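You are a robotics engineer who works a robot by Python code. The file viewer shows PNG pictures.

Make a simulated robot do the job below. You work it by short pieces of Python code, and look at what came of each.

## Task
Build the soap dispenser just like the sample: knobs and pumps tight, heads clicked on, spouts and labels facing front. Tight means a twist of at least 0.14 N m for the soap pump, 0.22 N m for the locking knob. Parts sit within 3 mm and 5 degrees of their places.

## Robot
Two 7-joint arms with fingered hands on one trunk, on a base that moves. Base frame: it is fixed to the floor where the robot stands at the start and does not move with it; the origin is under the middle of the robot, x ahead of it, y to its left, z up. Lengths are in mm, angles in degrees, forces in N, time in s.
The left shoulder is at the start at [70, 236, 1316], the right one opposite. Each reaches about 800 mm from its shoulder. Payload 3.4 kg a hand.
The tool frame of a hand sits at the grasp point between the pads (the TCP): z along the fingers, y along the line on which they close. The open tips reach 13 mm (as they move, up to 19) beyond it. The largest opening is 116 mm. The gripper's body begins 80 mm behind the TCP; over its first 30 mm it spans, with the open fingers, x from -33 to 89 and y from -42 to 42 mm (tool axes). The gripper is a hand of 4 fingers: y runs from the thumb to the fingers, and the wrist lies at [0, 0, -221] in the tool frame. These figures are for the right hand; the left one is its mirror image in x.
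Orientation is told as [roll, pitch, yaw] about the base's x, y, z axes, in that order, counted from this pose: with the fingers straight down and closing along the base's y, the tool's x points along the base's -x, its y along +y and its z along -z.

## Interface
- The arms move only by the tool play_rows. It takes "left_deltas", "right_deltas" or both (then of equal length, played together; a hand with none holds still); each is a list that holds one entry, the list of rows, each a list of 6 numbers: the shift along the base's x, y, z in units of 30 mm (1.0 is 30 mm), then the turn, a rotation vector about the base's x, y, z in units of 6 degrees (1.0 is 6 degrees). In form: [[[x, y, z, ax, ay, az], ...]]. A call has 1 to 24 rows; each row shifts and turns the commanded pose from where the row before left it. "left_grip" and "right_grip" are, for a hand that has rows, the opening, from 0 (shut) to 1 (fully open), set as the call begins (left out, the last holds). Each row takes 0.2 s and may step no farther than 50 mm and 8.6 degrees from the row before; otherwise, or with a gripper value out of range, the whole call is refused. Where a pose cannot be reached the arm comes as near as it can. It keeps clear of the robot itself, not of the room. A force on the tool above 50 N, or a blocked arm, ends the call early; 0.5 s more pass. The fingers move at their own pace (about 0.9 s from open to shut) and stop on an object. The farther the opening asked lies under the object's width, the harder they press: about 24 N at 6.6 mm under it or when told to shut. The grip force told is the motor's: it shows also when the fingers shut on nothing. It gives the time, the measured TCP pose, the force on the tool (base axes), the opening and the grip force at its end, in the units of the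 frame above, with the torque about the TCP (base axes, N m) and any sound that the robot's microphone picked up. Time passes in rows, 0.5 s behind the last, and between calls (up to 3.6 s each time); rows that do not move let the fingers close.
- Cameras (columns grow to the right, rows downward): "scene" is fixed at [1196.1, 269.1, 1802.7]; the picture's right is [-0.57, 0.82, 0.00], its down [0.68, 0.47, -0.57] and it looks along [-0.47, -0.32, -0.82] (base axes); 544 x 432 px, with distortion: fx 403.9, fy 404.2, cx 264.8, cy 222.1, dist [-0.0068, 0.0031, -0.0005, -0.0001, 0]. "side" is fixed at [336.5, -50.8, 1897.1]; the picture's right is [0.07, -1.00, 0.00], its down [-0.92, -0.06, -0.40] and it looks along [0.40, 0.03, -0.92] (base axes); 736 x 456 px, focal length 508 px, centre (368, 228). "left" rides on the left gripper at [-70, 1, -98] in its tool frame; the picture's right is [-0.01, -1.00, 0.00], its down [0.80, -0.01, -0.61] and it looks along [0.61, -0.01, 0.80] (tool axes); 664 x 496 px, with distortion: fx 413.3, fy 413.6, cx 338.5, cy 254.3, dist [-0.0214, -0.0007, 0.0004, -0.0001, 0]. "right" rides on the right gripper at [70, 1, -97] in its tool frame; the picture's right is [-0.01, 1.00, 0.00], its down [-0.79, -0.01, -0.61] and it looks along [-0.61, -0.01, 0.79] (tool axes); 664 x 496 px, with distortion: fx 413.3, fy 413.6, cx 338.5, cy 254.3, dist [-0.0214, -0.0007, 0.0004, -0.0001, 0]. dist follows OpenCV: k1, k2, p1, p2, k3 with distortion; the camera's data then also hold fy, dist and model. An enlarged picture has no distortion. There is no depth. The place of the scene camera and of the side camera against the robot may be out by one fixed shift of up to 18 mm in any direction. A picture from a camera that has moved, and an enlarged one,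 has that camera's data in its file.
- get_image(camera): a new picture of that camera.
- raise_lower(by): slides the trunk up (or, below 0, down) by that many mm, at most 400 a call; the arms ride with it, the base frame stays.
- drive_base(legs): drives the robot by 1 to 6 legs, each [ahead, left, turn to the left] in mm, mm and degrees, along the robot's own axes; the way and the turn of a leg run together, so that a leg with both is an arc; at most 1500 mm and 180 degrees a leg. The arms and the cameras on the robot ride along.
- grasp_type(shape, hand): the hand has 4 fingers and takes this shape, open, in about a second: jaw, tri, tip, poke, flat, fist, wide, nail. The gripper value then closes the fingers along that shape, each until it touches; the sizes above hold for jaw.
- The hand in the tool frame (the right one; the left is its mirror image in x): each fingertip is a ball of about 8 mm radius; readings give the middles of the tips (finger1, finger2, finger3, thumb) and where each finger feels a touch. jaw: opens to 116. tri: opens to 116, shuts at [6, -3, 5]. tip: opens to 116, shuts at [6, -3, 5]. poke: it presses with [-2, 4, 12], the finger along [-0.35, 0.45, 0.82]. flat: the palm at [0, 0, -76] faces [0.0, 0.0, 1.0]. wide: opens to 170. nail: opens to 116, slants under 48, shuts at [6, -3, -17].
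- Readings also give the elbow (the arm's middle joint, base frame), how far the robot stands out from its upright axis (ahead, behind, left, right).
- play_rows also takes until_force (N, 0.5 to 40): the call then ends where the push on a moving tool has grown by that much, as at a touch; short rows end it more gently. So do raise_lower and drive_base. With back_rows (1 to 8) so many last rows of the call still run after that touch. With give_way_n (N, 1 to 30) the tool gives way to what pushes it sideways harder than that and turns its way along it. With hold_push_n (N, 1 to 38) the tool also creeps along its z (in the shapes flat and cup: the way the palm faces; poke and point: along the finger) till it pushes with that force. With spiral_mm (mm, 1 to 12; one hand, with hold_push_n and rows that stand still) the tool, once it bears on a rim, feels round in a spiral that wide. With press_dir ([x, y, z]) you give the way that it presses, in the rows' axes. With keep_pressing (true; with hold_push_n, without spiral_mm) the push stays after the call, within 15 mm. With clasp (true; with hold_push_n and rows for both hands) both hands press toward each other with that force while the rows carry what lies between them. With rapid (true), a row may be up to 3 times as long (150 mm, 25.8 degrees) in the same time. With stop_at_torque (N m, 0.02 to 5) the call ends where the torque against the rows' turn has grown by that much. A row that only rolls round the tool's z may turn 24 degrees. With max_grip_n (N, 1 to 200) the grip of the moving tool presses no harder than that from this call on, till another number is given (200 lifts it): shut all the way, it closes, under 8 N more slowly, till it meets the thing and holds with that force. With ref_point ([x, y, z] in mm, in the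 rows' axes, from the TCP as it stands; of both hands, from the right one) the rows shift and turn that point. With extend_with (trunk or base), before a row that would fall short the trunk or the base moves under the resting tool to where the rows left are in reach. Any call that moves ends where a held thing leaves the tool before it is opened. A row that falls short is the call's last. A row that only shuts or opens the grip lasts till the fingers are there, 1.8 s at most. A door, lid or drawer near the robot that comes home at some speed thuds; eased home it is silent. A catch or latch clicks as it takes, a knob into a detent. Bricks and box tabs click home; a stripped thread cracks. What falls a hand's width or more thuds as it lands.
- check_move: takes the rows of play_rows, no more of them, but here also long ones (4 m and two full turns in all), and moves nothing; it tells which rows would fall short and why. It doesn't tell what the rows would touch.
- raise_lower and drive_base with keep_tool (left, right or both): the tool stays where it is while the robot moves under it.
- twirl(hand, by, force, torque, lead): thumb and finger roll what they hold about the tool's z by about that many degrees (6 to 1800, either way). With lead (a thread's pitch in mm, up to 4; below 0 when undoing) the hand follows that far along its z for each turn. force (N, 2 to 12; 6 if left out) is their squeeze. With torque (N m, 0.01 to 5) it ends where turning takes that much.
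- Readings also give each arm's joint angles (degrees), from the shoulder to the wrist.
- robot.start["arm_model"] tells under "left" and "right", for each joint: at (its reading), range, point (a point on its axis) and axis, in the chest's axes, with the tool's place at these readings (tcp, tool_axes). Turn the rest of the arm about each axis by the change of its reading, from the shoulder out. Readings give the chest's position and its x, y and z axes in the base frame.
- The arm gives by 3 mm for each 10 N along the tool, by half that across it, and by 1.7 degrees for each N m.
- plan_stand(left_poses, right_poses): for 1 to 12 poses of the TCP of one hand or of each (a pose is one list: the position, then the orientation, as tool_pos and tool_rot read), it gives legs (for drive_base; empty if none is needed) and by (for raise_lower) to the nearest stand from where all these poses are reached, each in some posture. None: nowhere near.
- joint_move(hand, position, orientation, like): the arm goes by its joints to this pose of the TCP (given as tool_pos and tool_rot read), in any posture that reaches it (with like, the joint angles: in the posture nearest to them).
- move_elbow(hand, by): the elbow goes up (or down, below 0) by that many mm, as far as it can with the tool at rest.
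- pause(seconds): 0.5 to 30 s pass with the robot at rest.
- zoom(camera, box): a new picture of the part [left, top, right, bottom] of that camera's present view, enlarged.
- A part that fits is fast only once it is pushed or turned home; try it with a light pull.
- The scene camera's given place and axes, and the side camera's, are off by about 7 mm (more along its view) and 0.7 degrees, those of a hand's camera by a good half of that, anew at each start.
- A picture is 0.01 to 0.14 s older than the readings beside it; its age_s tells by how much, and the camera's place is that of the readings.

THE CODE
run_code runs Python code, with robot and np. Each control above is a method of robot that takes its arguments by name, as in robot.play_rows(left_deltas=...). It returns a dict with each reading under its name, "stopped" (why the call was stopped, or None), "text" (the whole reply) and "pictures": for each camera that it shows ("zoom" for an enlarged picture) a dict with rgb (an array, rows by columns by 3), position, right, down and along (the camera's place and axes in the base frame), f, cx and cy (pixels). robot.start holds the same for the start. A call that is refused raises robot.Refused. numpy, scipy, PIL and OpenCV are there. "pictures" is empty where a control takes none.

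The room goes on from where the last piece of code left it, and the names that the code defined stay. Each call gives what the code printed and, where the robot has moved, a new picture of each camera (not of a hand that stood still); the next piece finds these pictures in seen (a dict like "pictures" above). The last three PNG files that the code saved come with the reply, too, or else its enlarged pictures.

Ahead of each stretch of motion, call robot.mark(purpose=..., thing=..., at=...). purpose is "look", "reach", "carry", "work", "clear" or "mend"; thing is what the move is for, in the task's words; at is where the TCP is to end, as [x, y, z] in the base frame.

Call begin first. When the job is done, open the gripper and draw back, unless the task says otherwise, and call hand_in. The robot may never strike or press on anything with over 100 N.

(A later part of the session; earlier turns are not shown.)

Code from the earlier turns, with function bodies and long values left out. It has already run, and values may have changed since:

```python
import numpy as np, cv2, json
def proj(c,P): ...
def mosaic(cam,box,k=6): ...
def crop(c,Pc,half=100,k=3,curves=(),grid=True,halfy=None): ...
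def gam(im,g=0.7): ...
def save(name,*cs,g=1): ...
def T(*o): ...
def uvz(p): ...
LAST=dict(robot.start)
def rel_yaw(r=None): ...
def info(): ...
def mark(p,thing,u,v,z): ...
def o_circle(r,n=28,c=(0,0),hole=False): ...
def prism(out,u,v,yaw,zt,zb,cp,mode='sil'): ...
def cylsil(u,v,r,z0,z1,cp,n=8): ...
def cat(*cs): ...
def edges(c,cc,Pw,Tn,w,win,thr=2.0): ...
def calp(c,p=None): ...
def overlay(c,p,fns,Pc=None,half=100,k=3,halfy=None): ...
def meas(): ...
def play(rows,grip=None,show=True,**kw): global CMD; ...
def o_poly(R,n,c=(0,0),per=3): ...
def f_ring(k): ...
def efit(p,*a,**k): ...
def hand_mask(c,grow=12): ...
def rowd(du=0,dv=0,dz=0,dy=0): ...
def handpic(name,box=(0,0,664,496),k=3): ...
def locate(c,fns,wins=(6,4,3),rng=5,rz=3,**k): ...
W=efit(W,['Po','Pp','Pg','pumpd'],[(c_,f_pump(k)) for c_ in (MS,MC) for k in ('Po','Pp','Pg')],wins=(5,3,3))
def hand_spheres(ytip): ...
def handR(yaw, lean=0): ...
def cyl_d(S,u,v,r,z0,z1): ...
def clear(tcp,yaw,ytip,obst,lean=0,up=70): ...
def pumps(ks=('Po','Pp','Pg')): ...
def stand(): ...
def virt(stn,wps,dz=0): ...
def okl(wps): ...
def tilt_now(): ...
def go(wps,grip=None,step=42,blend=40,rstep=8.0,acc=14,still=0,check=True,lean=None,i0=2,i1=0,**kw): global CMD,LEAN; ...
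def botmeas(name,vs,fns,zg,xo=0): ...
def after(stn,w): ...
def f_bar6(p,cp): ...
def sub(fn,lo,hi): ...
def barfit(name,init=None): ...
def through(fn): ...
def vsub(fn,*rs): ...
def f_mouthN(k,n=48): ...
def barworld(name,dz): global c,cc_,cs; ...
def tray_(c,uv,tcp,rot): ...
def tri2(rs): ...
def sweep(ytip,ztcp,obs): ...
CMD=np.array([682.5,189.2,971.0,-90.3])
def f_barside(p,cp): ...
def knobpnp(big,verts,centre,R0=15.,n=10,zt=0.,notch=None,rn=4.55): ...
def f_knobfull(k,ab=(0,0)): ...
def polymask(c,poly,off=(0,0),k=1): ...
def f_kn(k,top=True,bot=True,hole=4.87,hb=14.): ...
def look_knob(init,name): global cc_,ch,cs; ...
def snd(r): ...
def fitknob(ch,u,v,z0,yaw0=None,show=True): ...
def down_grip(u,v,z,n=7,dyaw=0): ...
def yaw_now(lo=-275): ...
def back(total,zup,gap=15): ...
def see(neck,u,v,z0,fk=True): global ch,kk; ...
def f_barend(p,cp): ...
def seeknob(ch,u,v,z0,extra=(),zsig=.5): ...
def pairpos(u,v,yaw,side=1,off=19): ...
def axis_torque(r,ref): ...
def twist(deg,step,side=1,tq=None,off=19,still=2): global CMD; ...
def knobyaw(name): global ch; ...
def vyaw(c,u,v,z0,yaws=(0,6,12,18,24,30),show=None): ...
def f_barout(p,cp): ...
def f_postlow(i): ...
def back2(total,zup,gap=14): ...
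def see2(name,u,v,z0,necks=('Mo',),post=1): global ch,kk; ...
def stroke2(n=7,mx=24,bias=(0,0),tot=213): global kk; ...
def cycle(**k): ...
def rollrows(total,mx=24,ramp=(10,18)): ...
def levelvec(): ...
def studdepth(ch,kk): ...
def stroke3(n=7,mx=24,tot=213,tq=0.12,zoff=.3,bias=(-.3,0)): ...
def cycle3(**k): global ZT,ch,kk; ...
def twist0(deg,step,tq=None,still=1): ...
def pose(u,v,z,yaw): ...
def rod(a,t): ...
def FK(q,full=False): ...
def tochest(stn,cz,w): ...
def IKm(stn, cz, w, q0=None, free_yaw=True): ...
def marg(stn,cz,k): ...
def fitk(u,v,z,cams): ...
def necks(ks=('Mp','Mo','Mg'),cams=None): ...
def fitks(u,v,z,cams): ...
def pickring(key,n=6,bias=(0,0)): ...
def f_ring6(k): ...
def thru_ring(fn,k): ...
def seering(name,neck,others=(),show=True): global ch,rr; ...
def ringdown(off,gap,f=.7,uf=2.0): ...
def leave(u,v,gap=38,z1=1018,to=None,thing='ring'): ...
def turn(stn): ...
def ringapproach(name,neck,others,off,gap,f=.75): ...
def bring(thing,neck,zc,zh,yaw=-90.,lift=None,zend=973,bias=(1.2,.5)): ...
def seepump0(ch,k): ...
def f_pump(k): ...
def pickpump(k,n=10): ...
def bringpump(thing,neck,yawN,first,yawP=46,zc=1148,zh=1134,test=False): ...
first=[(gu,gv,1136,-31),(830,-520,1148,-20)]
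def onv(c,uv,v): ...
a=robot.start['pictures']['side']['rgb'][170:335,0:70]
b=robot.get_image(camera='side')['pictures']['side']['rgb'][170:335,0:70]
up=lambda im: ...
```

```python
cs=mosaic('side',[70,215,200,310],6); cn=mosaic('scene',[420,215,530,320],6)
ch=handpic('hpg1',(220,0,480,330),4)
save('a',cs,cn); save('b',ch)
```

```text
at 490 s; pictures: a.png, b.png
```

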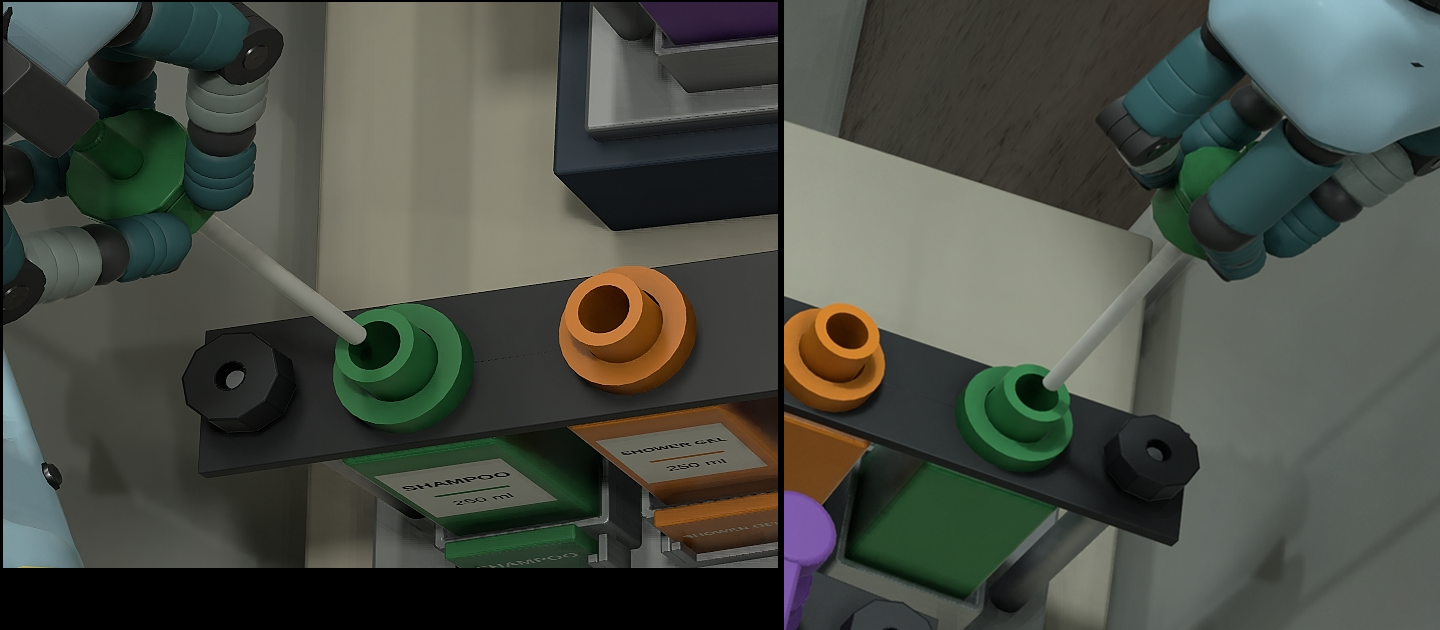

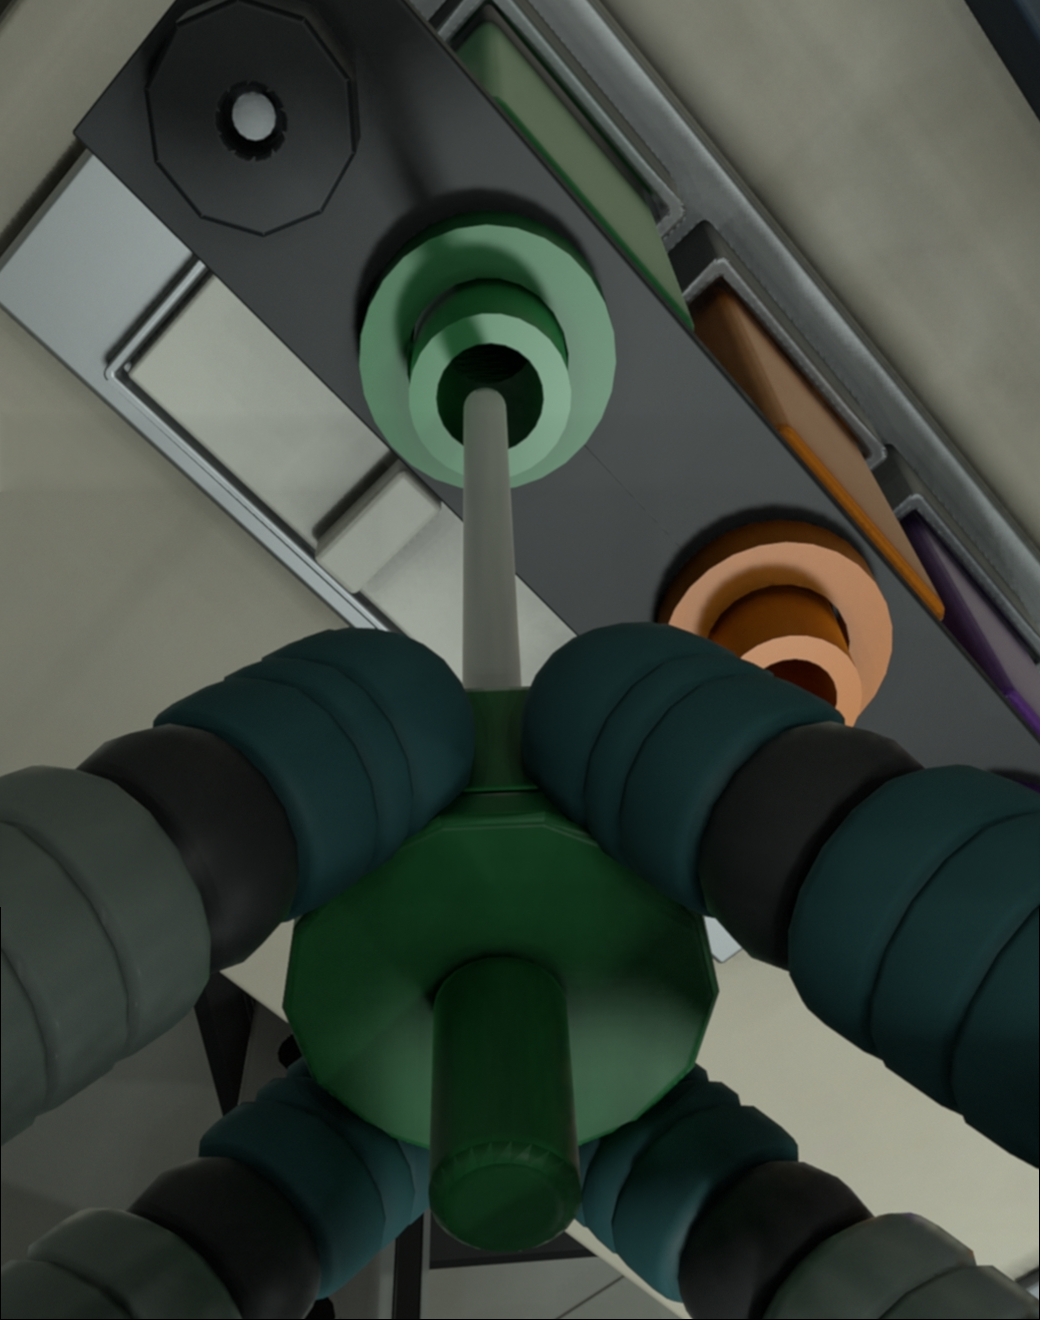

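```python
cs['id']='cs1'; cn['id']='cn1'
p,e=T((cs,(358,334)),(cn,(269,380))); print('tip',p,uvz(p),e)
p,e=T((cs,(374,345)),(cn,(252,389))); print('neck',p,uvz(p),e)
hand_mask(ch)
q=locate(ch,[f_mouthN('Mg'),f_ring('Rg') if 'Rg' in W else f_mouthN('Mo'),f_barout])
print([k for k in W.keys()])
save('a',crop(cs,(200,200),110,4),crop(cn,(400,220),110,4))
```

```text
tip [610.82 398.96 997.74] [682.16 258.73 997.74] [0.1, 0.1]
neck [610.67 397.3  988.06] [681.65 257.14 988.06] [0.7, 0.7]
fit [(70, 0.15), (8, 0.4), (48, 1.59)]
dp [-1.95  0.22  0.73] [ 0.   -0.17  0.08] sd [0.31 0.34 0.42 0.14 0.11 0.05]
true TCP [ 682.08  259.56 1133.55   45.3 ]
['zm', 'tipr', 'bar', 'bard', 'ringd', 'ringp', 'ringo', 'ringg', 'bp', 'bo', 'bg', 'mouthd', 'knobd', 'tagd', 'tagp', 'tagg', 'tago', 'k2', 'cam_side', 'cam_scene', 'cam_left', 'cam_right', 'dp_L1', 'dp_L2', 'dp_L3', 'dp_R0', 'st', 'postd', 'sockd', 'recd', 'slotd', 'dp_L5', 'studtop', 'tray', 'trayd', 'plated', 'Bg', 'Bo', 'Bp', 'botd', 't6', 'T1', 'T2', 'T3', 'pumpd', 'Po', 'Pp', 'Pg', '_sd', 'Gn', 'Mp', 'Mo', 'Mg', 'r6', 'k1']
at 490 s; pictures: a.png
```

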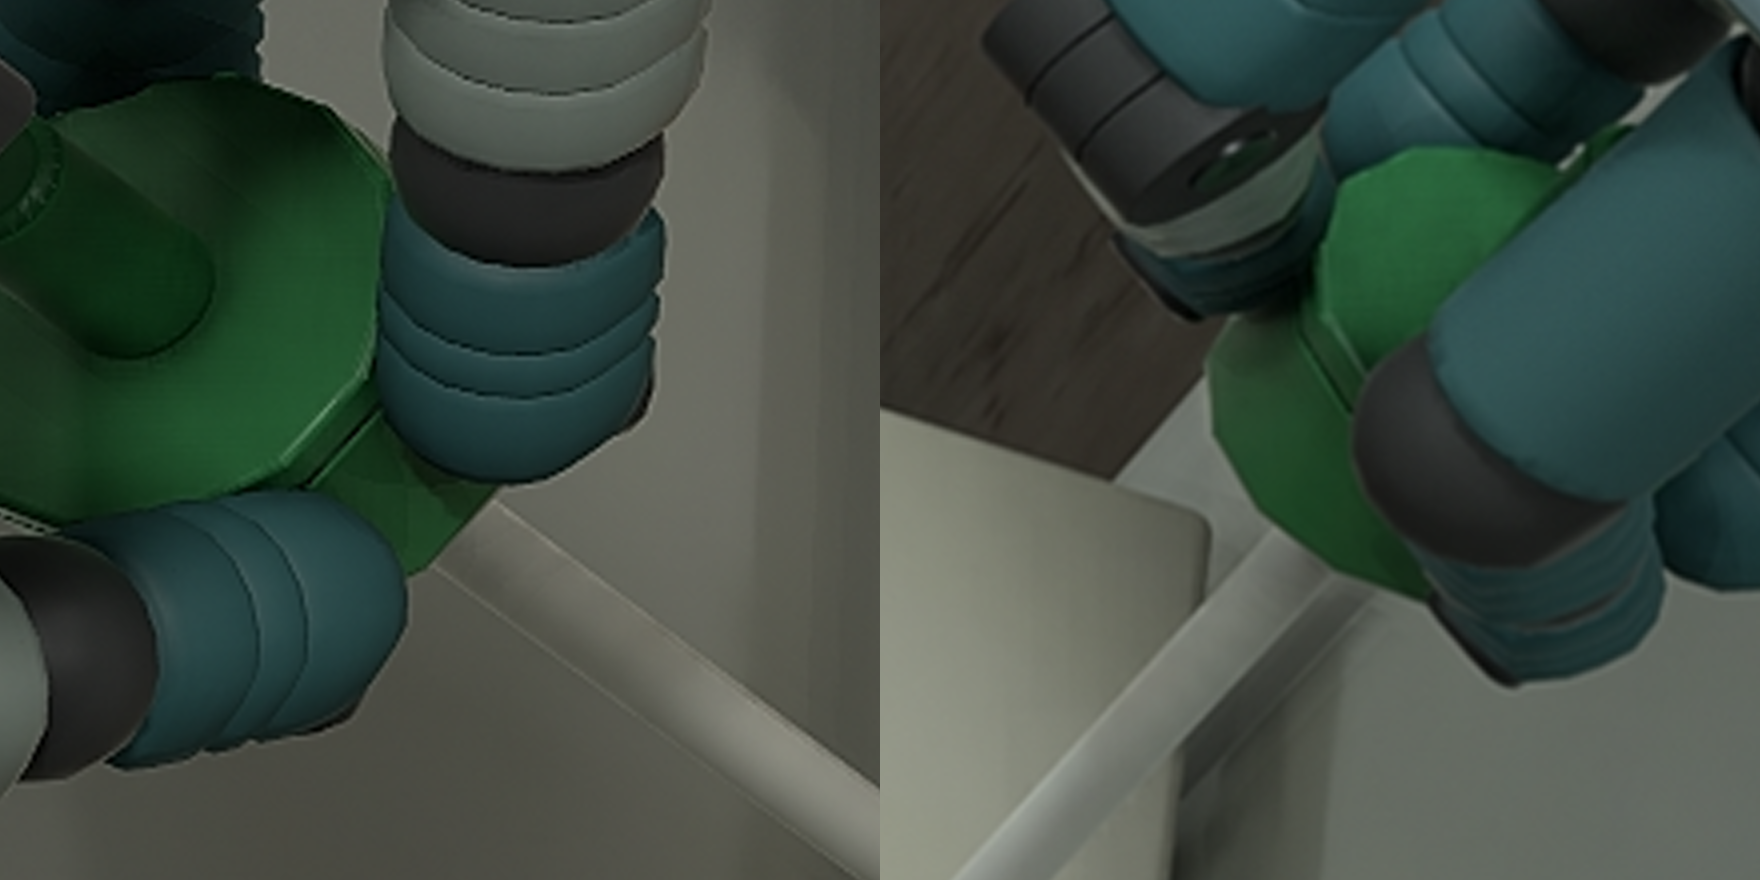

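```python
print(W['pumpd'])
p=dict(W); p['Ph']=np.array([682.1,259.5,45.,1133.55+2.5-978.8])
best=None
for y0 in (0,8.5,17):
    p['Ph'][2]=y0
    def f_ph(p,cp):
        R,zt,h,rs,zs=p['pumpd']; u,v,yaw,dz=p['Ph']
        return cat(prism(o_poly(16.45,14,per=3),u,v,yaw,zt+dz-.4,zt+dz-h,cp,'far'),cylsil(u,v,rs,zt+dz+3,zs+dz-2,cp,8),prism(o_circle(rs,12),u,v,0,zt+dz,zt+dz-1,cp,'near'))
    q=efit(p,['Ph'],[(ch,f_ph),(cs,f_ph)],wins=(14,9,5,3),thr=1,verbose=True); print(q['Ph'])
save('a',overlay(ch,q,[f_ph],half=260,k=1.6),overlay(cs,q,[f_ph],half=100,k=4))
```

```text
[  16.57  978.82   19.55    4.9  1001.  ]
fit [(6, 0.84), (38, 0.55)]
[682.82 259.75 -14.56 159.59]
fit [(7, 0.47), (39, 0.6)]
[682.71 259.54 -15.27 159.35]
fit [(6, 0.93), (39, 0.55)]
[682.75 259.64   7.15 159.4 ]
at 490 s; pictures: a.png
```

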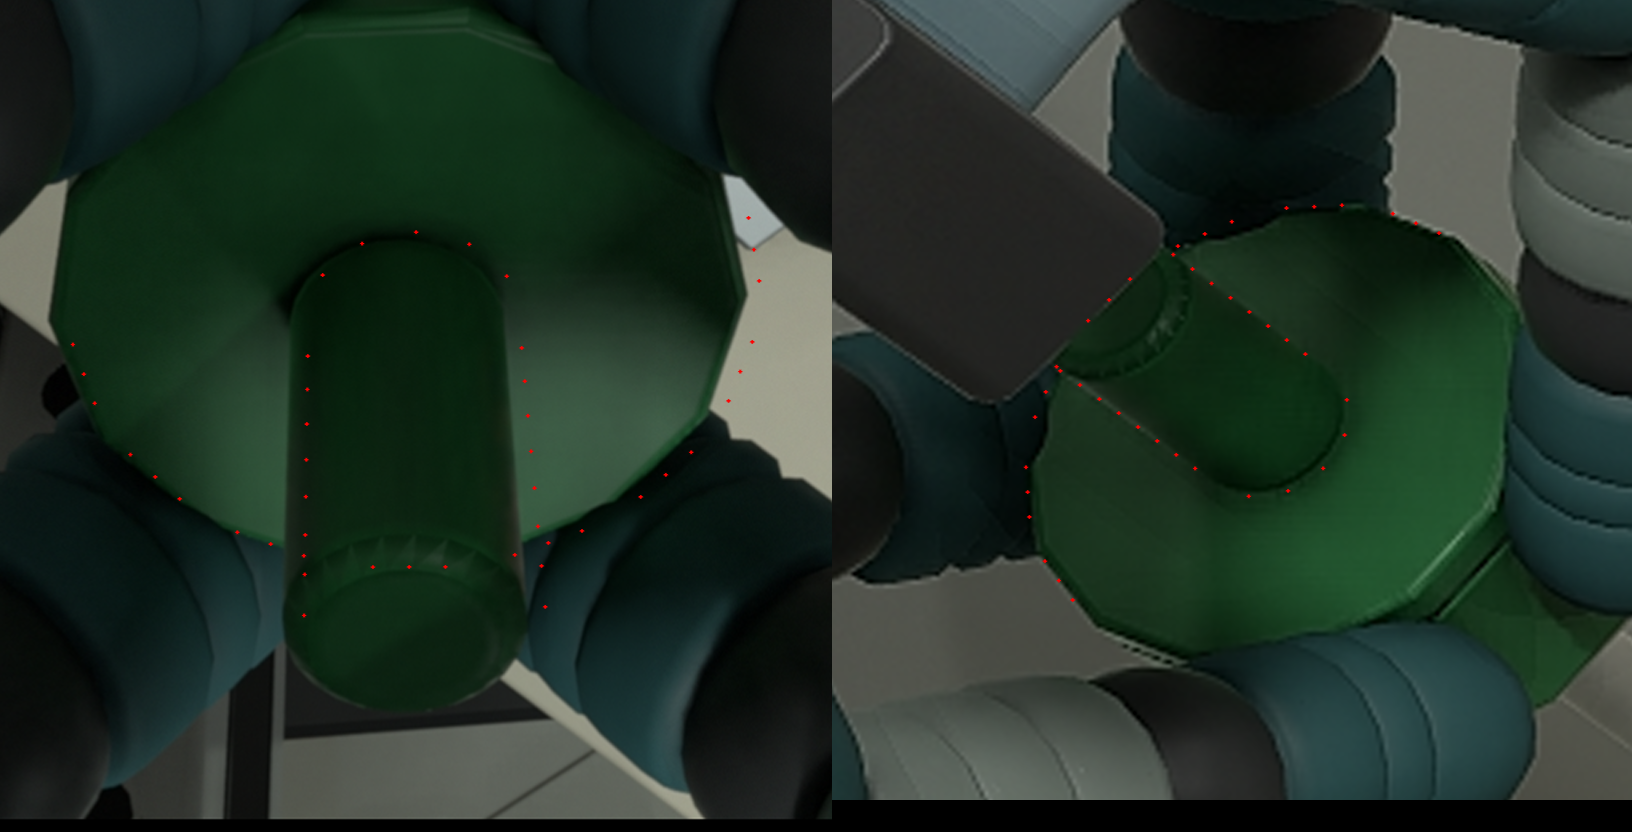

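```python
mark('carry','green soap pump',682.04,258.26,1003)
print(CMD)
u,v=681.8,258.3
r=go([(u,v+.3,1100,47),(u,v,1045,58),(u,v,1009,85)],blend=10,acc=7,step=26,still=2)
print(r['left_joint angles'],r['left_fingertips'])
cs=mosaic('side',[70,215,200,310],6); cn=mosaic('scene',[420,215,530,320],6); cs['id']='cs2'; cn['id']='cn2'
ch=handpic('hpg2',(0,0,664,496),2); hand_mask(ch)
save('a',cs,cn); save('b',ch)
```

```text
[ 682.08  259.56 1133.55   45.3 ]
t 493.0 uvz [ 683.83  256.66 1009.1 ] rot [0.0, -0.2, 96.8] yaw 84.4 F [-0.2, -0.1, 0.3] M [-0.01, -0.03, 0.01] gap 7.7 gf 6.7 stopped None
    left_mean force: [0.47, 0.42, -0.34] | left_touch: [[-13.9, 8.4, 2.9], [14.3, 8.1, 3.6], [14.3, -8.3, 2.7], [-14.9, -5.9, 3.6]] | left joints allow a turn about the tool's z of: [330.0, -10.0]
    rows 12 meas-cmd [ 2.03 -1.64  0.1  -0.58] tilt [-0.  -0.2]
[84.4, 127.4, -98.8, 72.2, 97.2, -78.3, 156.5] [[-17.9, 9.7, 3.0], [19.6, 10.5, 3.0], [18.3, -9.9, 2.5], [-19.2, -9.5, 3.7]]
at 493 s; pictures: scene, left, side, a.png, b.png
```

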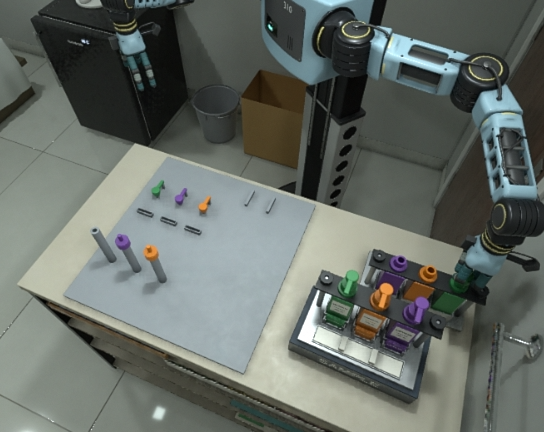

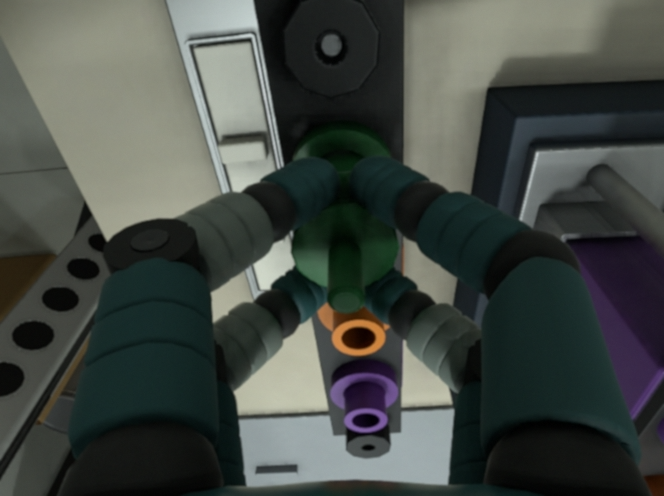

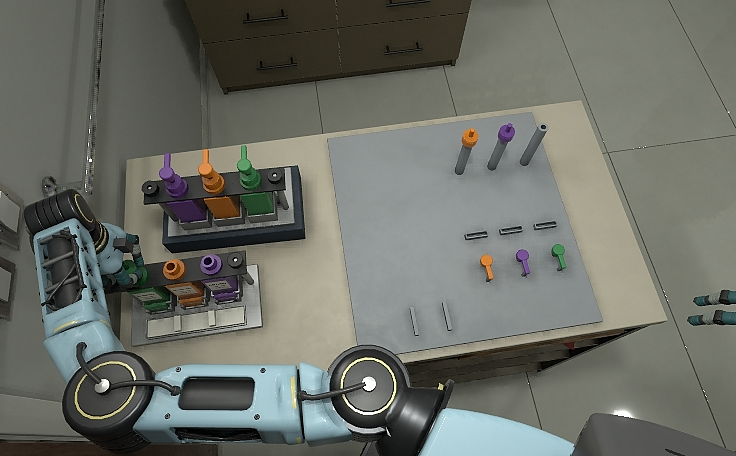

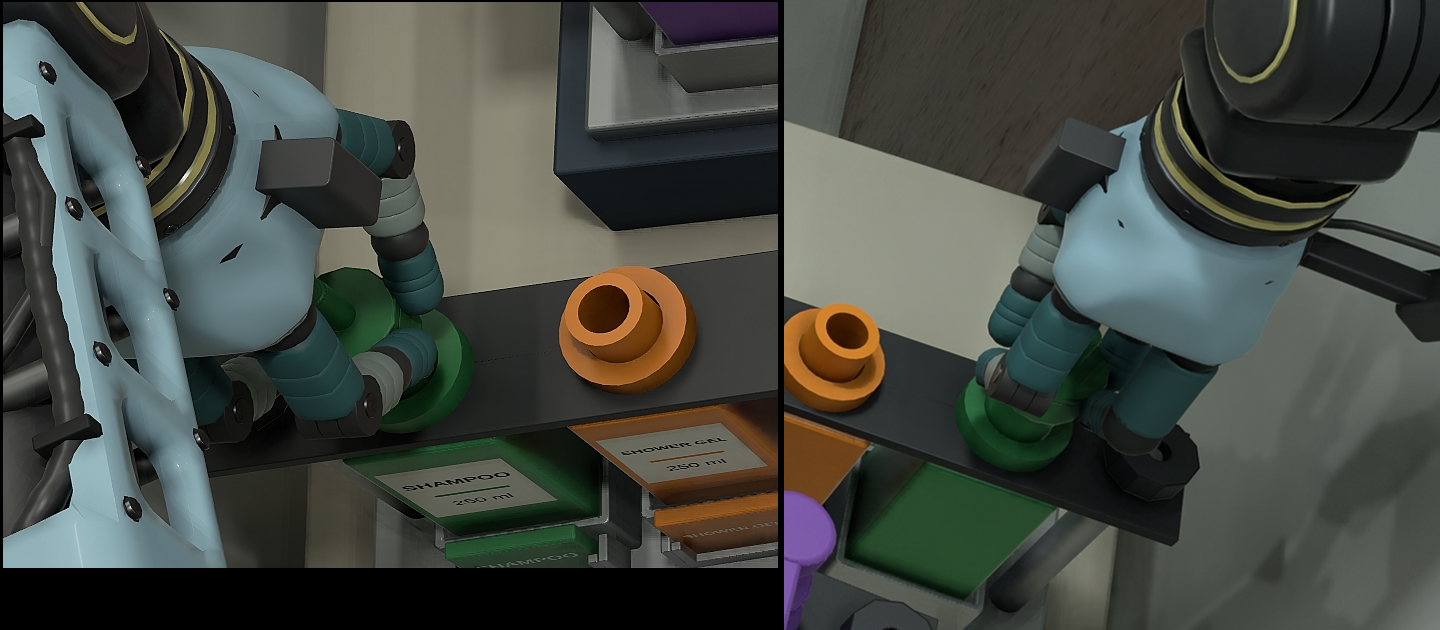

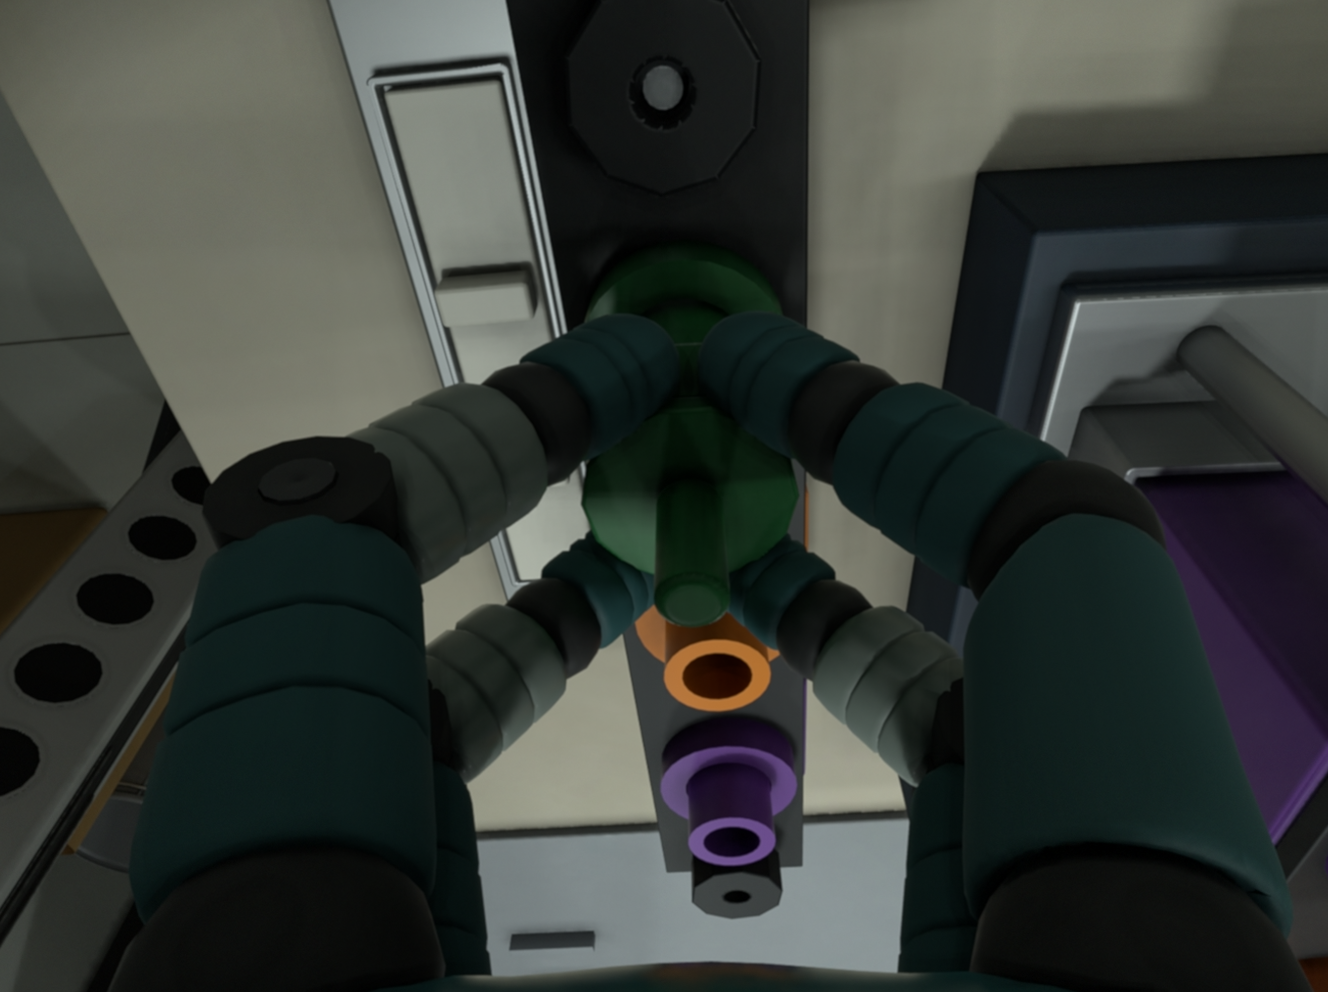

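```python
print(W['k1'],W['k2'],W['ringg'],W['ringo'],W['ringp'])
q=locate(ch,[f_mouthN('Mo'),f_mouthN('Mp'),f_barout])
print(CMD)
save('a',overlay(ch,q,[f_mouthN('Mo'),f_mouthN('Mp'),f_barout,f_mouthN('Mg')],Pc=np.array([700,500]),half=300,halfy=490,k=1.3))
```

```text
[ 882.03 -186.2    14.92  847.36] [ 746.06 -457.67   11.28  847.26] [ 523.65 -488.9 ] [ 958.03 -309.53] [ 963.73 -236.25]
fit [(74, 0.63), (91, 0.48), (70, 0.24)]
dp [-1.31 -0.62  0.88] [ 0.   -0.29 -0.31] sd [0.11 0.26 0.26 0.06 0.1  0.03]
true TCP [ 683.14  257.7  1009.57   84.15]
[ 683.14  257.7  1009.57   84.15]
at 493 s; pictures: a.png
```

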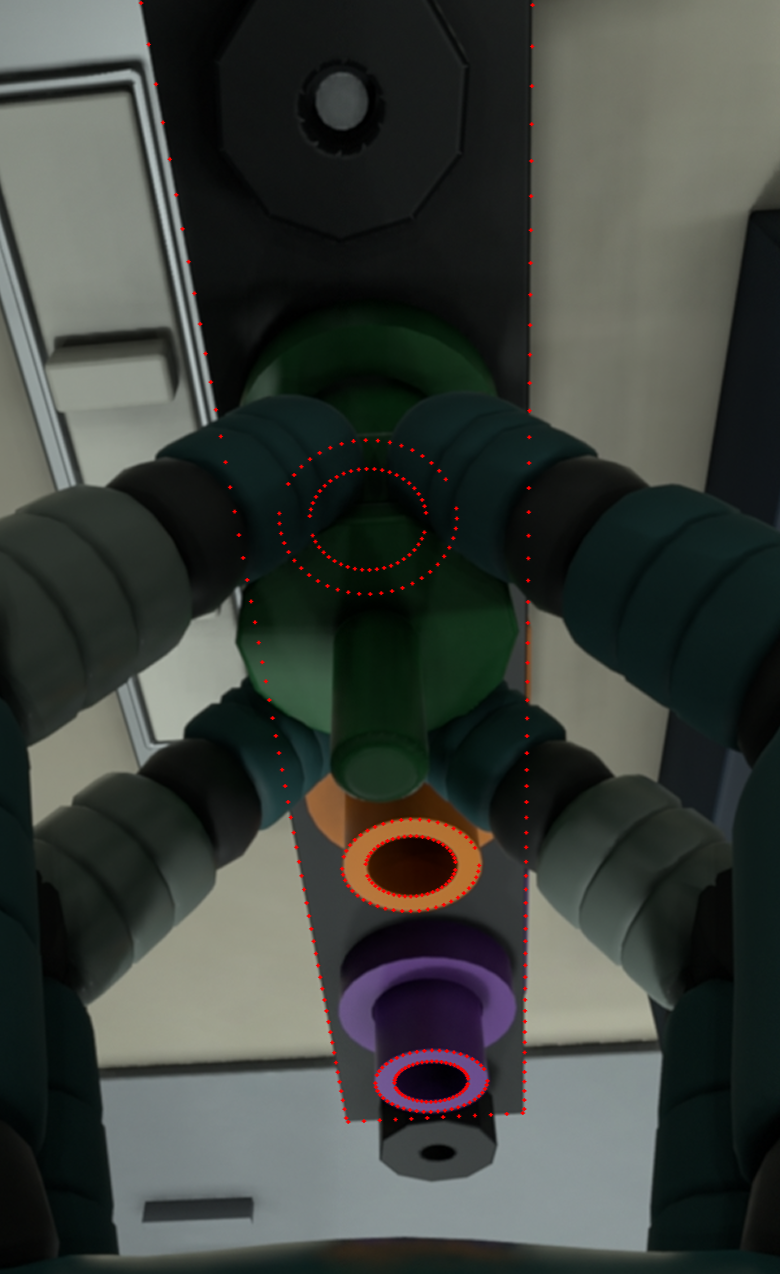

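```python
rows=[rowd(-.5,.2,-2),rowd(-.3,.1,-2.5)]+[rowd(0,0,-2.5)]*3+[rowd(0,0,-2)]*5
r=play(rows,until_force=2.5); snd(r); print(r['left_fingertips'],meas())
cs=mosaic('side',[90,230,190,310],6); cn=mosaic('scene',[430,250,510,320],6); cs['id']='cs3'; cn['id']='cn3'
ch=handpic('hpg3',(0,0,664,496),2); hand_mask(ch)
q=locate(ch,[f_mouthN('Mo'),f_mouthN('Mp'),f_barout])
save('a',cs,cn,crop(ch,(690,450),220,1.5),g=.7)
```

```text
t 495.0 uvz [683.77 257.8  995.9 ] rot [0.0, -0.2, 97.3] yaw 84.9 F [0.6, 1.4, 0.7] M [0.05, -0.04, -0.01] gap 8.6 gf 9.6 stopped stopped in row 8 (left hand): the force on the tool changed by as much as was asked; the commanded pose now lies on the row's line, as far along as the tool got
    left_touch: [[-13.8, 7.9, 3.1], [13.8, 7.8, 2.9], [14.0, -8.1, 3.3], [-14.8, -6.7, 3.2]] | left joints allow a turn about the tool's z of: [330.0, -10.0] | stopped in row 8 (left hand): the force on the tool changed by as much as was asked; the commanded pose now lies on the row's line, as far along as the tool got
[[-17.9, 9.7, 3.0], [19.6, 10.5, 3.0], [18.3, -9.9, 2.5], [-19.2, -9.5, 3.7]] [683.77 257.8  995.9   84.92]
fit [(90, 0.68), (91, 0.51), (78, 0.34)]
dp [-0.64 -0.23  1.11] [ 0.05 -0.35 -0.18] sd [0.09 0.26 0.24 0.06 0.1  0.02]
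true TCP [682.91 257.48 996.09  84.61]
at 495 s; pictures: scene, left, side, a.png
```

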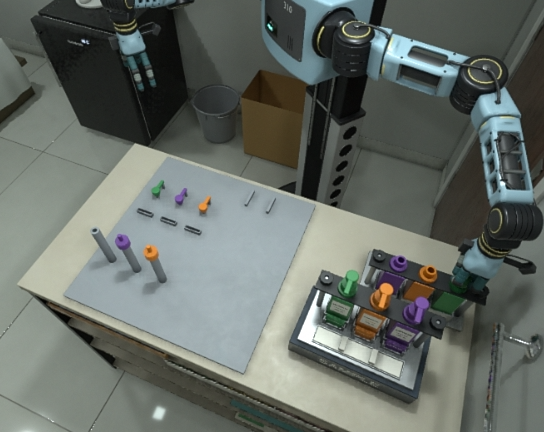

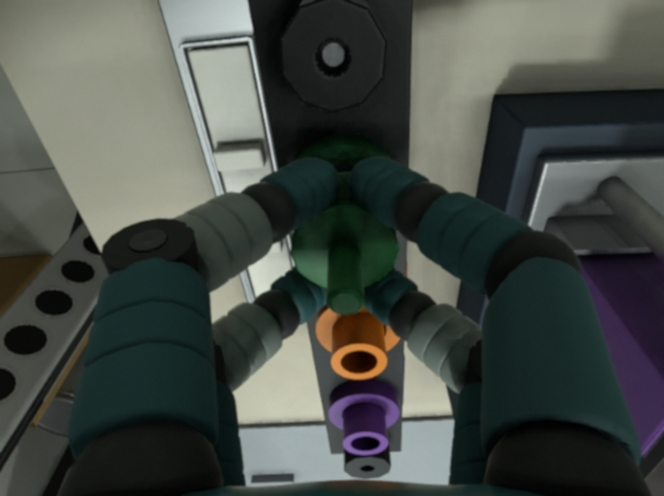

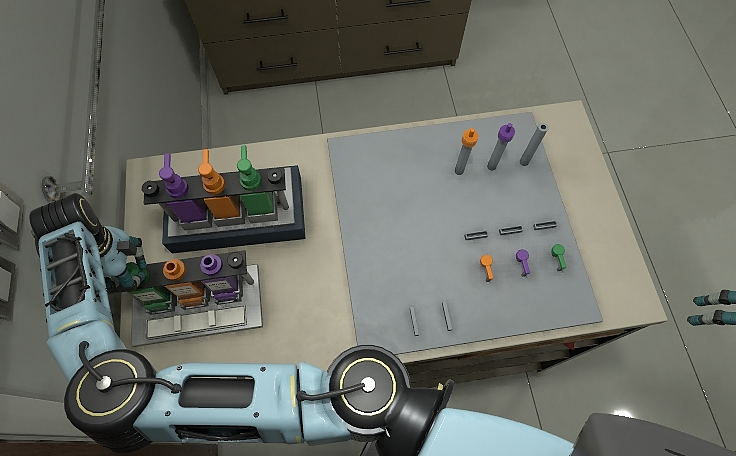

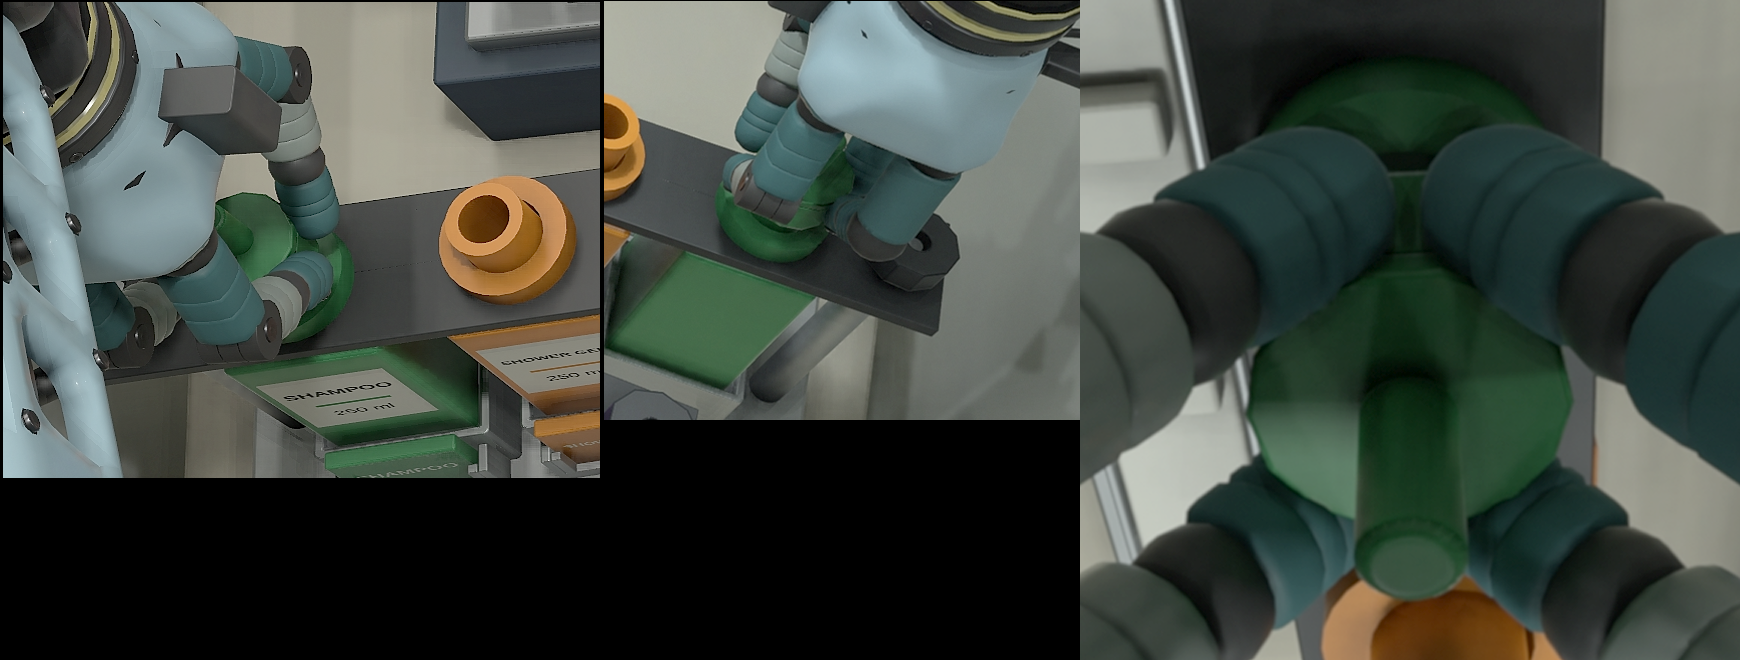

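```python
mark('work','green soap pump',682.04,258.26,987)
z0=meas()[2]; y0=rel_yaw(); j0=LAST['left_joint angles'][6]
rows=[rowd(-.3,.4,0,-7)]+rollrows(-303,mx=22,ramp=(14,18))
print(len(rows))
r=play(rows,hold_push_n=2.5,stop_at_torque=.1); snd(r)
print(r['left_joint angles'],r['left_fingertips'],'dz',meas()[2]-z0,'dj7',r['left_joint angles'][6]-j0)
cs=mosaic('side',[90,230,190,310],6); cn=mosaic('scene',[430,250,510,320],6); cs['id']='cs4'; cn['id']='cn4'
ch=handpic('hpg4',(0,0,664,496),2); hand_mask(ch)
save('a',cs,cn,crop(ch,(690,450),220,1.5),g=.7)
```

```text
16
t 498.9 uvz [681.94 257.38 993.8 ] rot [-0.1, -0.1, 147.1] yaw -225.3 F [1.8, 1.0, 1.7] M [0.0, -0.01, 0.03] gap 8.6 gf 10.3 stopped None
    left_touch: [[-14.1, 7.4, 2.7], [14.3, 6.7, 3.6], [14.5, -7.7, 2.4], [-14.6, -6.5, 3.6]] | left joints allow a turn about the tool's z of: [20.0, -330.0]
[89.2, 127.2, -101.9, 71.4, 94.4, -78.2, -153.3] [[-17.7, 8.9, 3.0], [19.6, 10.5, 3.0], [18.3, -9.9, 2.5], [-18.2, -7.1, 2.4]] dz -2.1000000000000227 dj7 -310.20000000000005
at 499 s; pictures: scene, left, side, a.png
```

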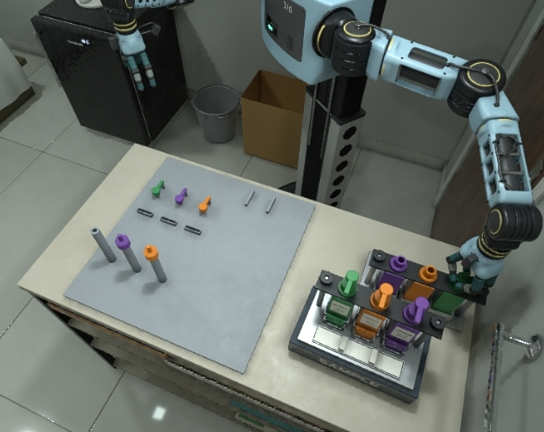

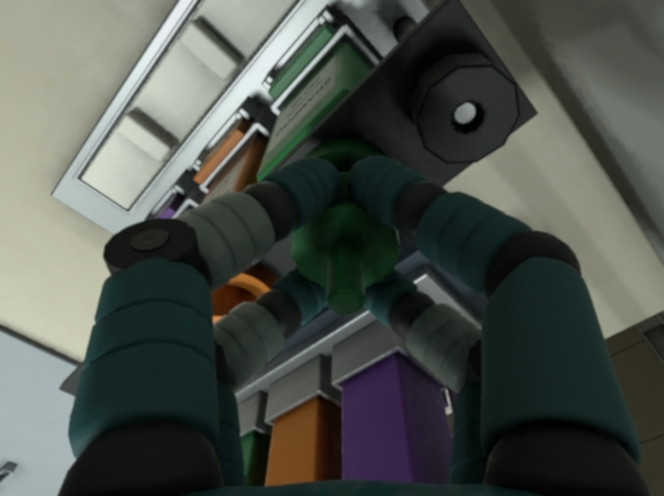

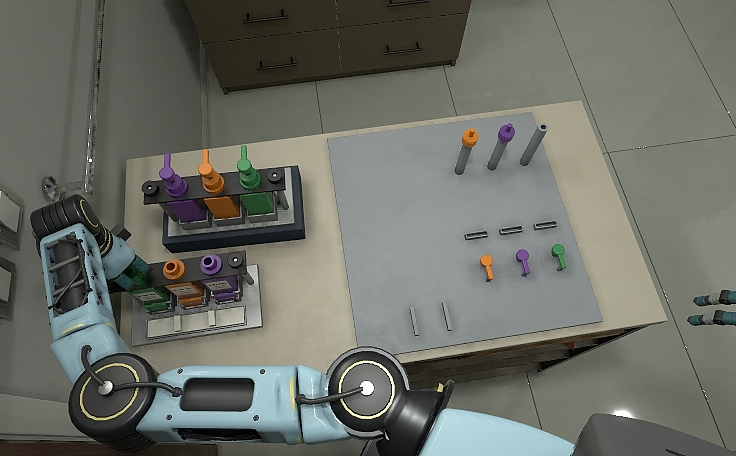

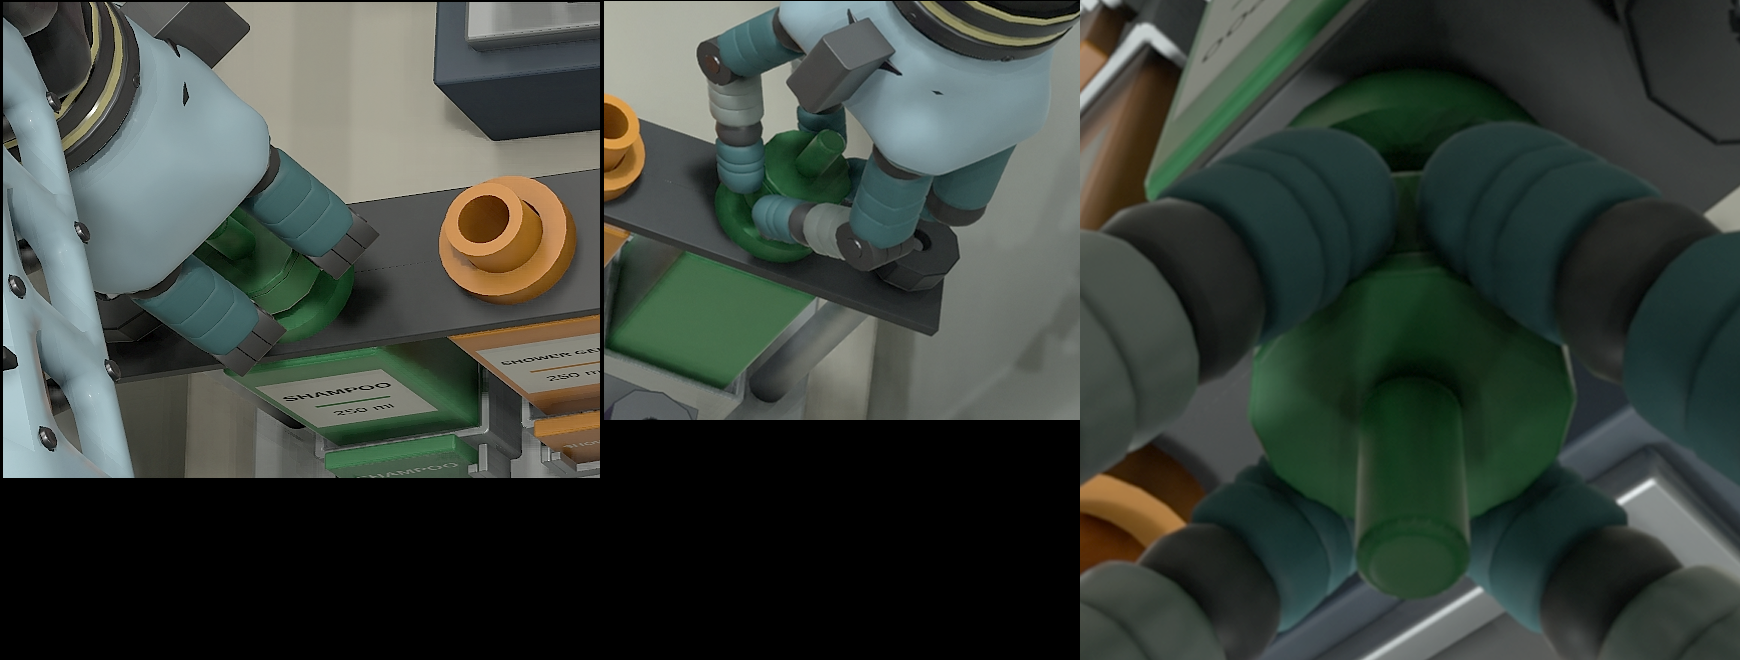

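```python
def f_col(k,n=12,R=16.45,skirt=True):
    def f(p,cp):
        u,v,yaw,z=p[k][:4]; L=[prism(o_poly(R,n,per=3),u,v,yaw,z-.4,z-19.5,cp,'top'),cylsil(u,v,4.95,z+3,z+20,cp,8),prism(o_circle(4.95,16),u,v,0,z,z-1,cp,'near')]
        if skirt: L.append(prism(o_poly(R,n,per=3),u,v,yaw,z-.4,z-19.5,cp,'bot'))
        return cat(*L)
    return f
def fitcol(cams,u,v,z,n=12,wins=(7,5,3)):
    best=None
    for y0 in np.arange(0,360/n,360/n/4):
        p=dict(W); p['C']=np.array([u,v,y0,z]); f=f_col('C',n)
        q=efit(p,['C'],[(c,f) for c in cams],wins=wins,thr=1,verbose=False,prior=lambda p:[(p['C'][:2]-[u,v])/.5]); sc=0
        for c in cams:
            cc=calp(c,q); P3=f(q,cc['position']); t,nn,ok=edges(c,cc,*P3,3,1); e=np.abs(np.einsum('ij,ij->i',proj(cc,P3[0])-t,nn)); sc+=np.sum((ok>0)*np.exp(-e*e))
        if best is None or sc>best[0]: best=(sc,q)
    print(n,best[1]['C'],'score',round(best[0],1)); return best[1]
for n in (12,14): q=fitcol([cs,cn],682.04,258.26,997,n)
q=fitcol([cs,cn],682.04,258.26,997,12)
save('a',overlay(cs,q,[f_col('C')],half=90,k=4),overlay(cn,q,[f_col('C')],half=90,k=4),g=.7)
```

```text
12 [681.54 257.98   3.49 997.89] score 57.9
14 [681.6  257.99  23.58 997.45] score 62.6
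12 [681.54 257.98   3.49 997.89] score 57.9
at 499 s; pictures: a.png
```

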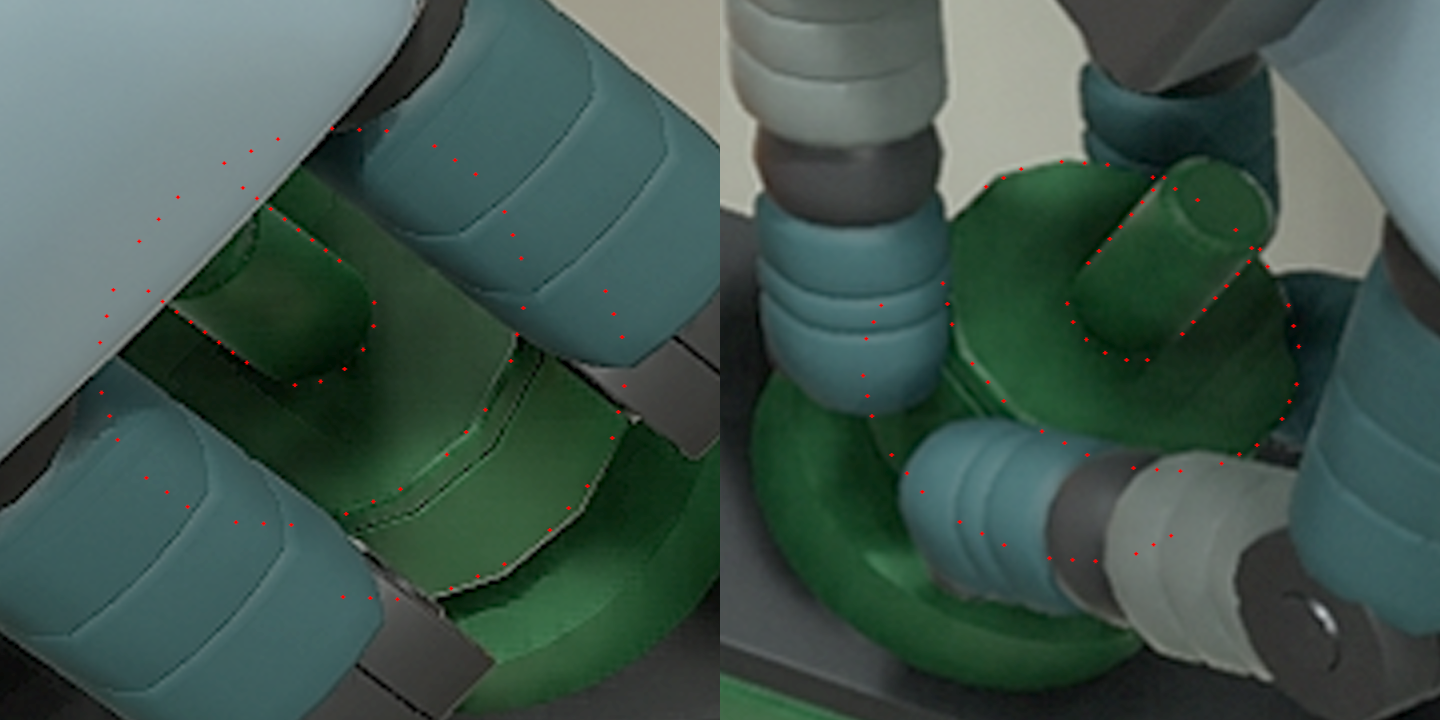

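```python
def backstroke(deg=310,dz=0,du=0,dv=0,gap=22):
    rows=[[0.]*6,rowd(du,dv,dz,8)]+rollrows(deg-8,mx=24,ramp=(16,18))
    r=play(rows,grip=gap); snd(r); print('   j7',r['left_joint angles'][6],r.get('left_touch')); return r
def stroke(deg=310,n=10,tq=.1,mx=22,push=2.5,slow=0,ss=6):
    z0=meas()[2]; j0=LAST['left_joint angles'][6]
    rows=[[0.]*6]+(rollrows(-(deg-slow),mx=mx,ramp=(10,17)) if deg>slow else [])
    if slow: k=int(np.ceil(slow/ss)); rows+=[[0,0,0,0,0,-slow/k/6]]*k
    r=play(rows,grip=0,max_grip_n=n,hold_push_n=push,stop_at_torque=tq); snd(r)
    print('   ',r['left_fingertips'],'dz %.1f dj7 %.1f j7 %.1f torque %.3f'%(meas()[2]-z0,r['left_joint angles'][6]-j0,r['left_joint angles'][6],r['left_wrist_torque'][2])); return r
def peek(name,bs=(90,230,190,310),bn=(430,250,510,320)):
    cs=mosaic('side',list(bs),6); cn=mosaic('scene',list(bn),6); cs['id']='cs'+name; cn['id']='cn'+name
    ch=handpic('h'+name,(0,0,664,496),2); hand_mask(ch); return cs,cn,ch
r=backstroke(310,dz=1.2)
r=stroke(310)
cs,cn,ch=peek('pg5')
q=fitcol([cs,cn],681.7,258.1,995,14)
save('a',overlay(cs,q,[f_col('C',14)],half=90,k=3),overlay(cn,q,[f_col('C',14)],half=90,k=3),crop(ch,(690,450),200,1.35),g=.7)
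```

```text
t 503.4 uvz [681.67 257.54 994.3 ] rot [-0.2, -0.1, 97.3] yaw 84.9 F [-0.2, -0.8, -0.8] M [0.02, -0.02, 0.01] gap 23.1 gf 0.1 stopped None
    left joints allow a turn about the tool's z of: [320.0, -20.0]
   j7 155.5 None
t 508.7 uvz [683.55 257.74 989.  ] rot [-0.5, 0.0, 147.2] yaw -225.2 F [-0.1, 0.2, 1.1] M [0.01, 0.01, 0.01] gap 9.4 gf 6.9 stopped None
    left_touch: [[-14.0, 9.2, 4.3], [14.0, 6.7, 2.4], [14.2, -8.9, 4.6], [-14.7, -7.4, 3.4]] | left joints allow a turn about the tool's z of: [10.0, -330.0]
    [[-19.1, 11.2, 4.6], [18.6, 10.5, 3.2], [19.3, -10.9, 4.3], [-19.3, -10.8, 4.3]] dz -5.3 dj7 -308.6 j7 -153.1 torque 0.010
14 [682.03 258.17  26.93 995.24] score 72.3
at 509 s; pictures: scene, left, side, a.png
```

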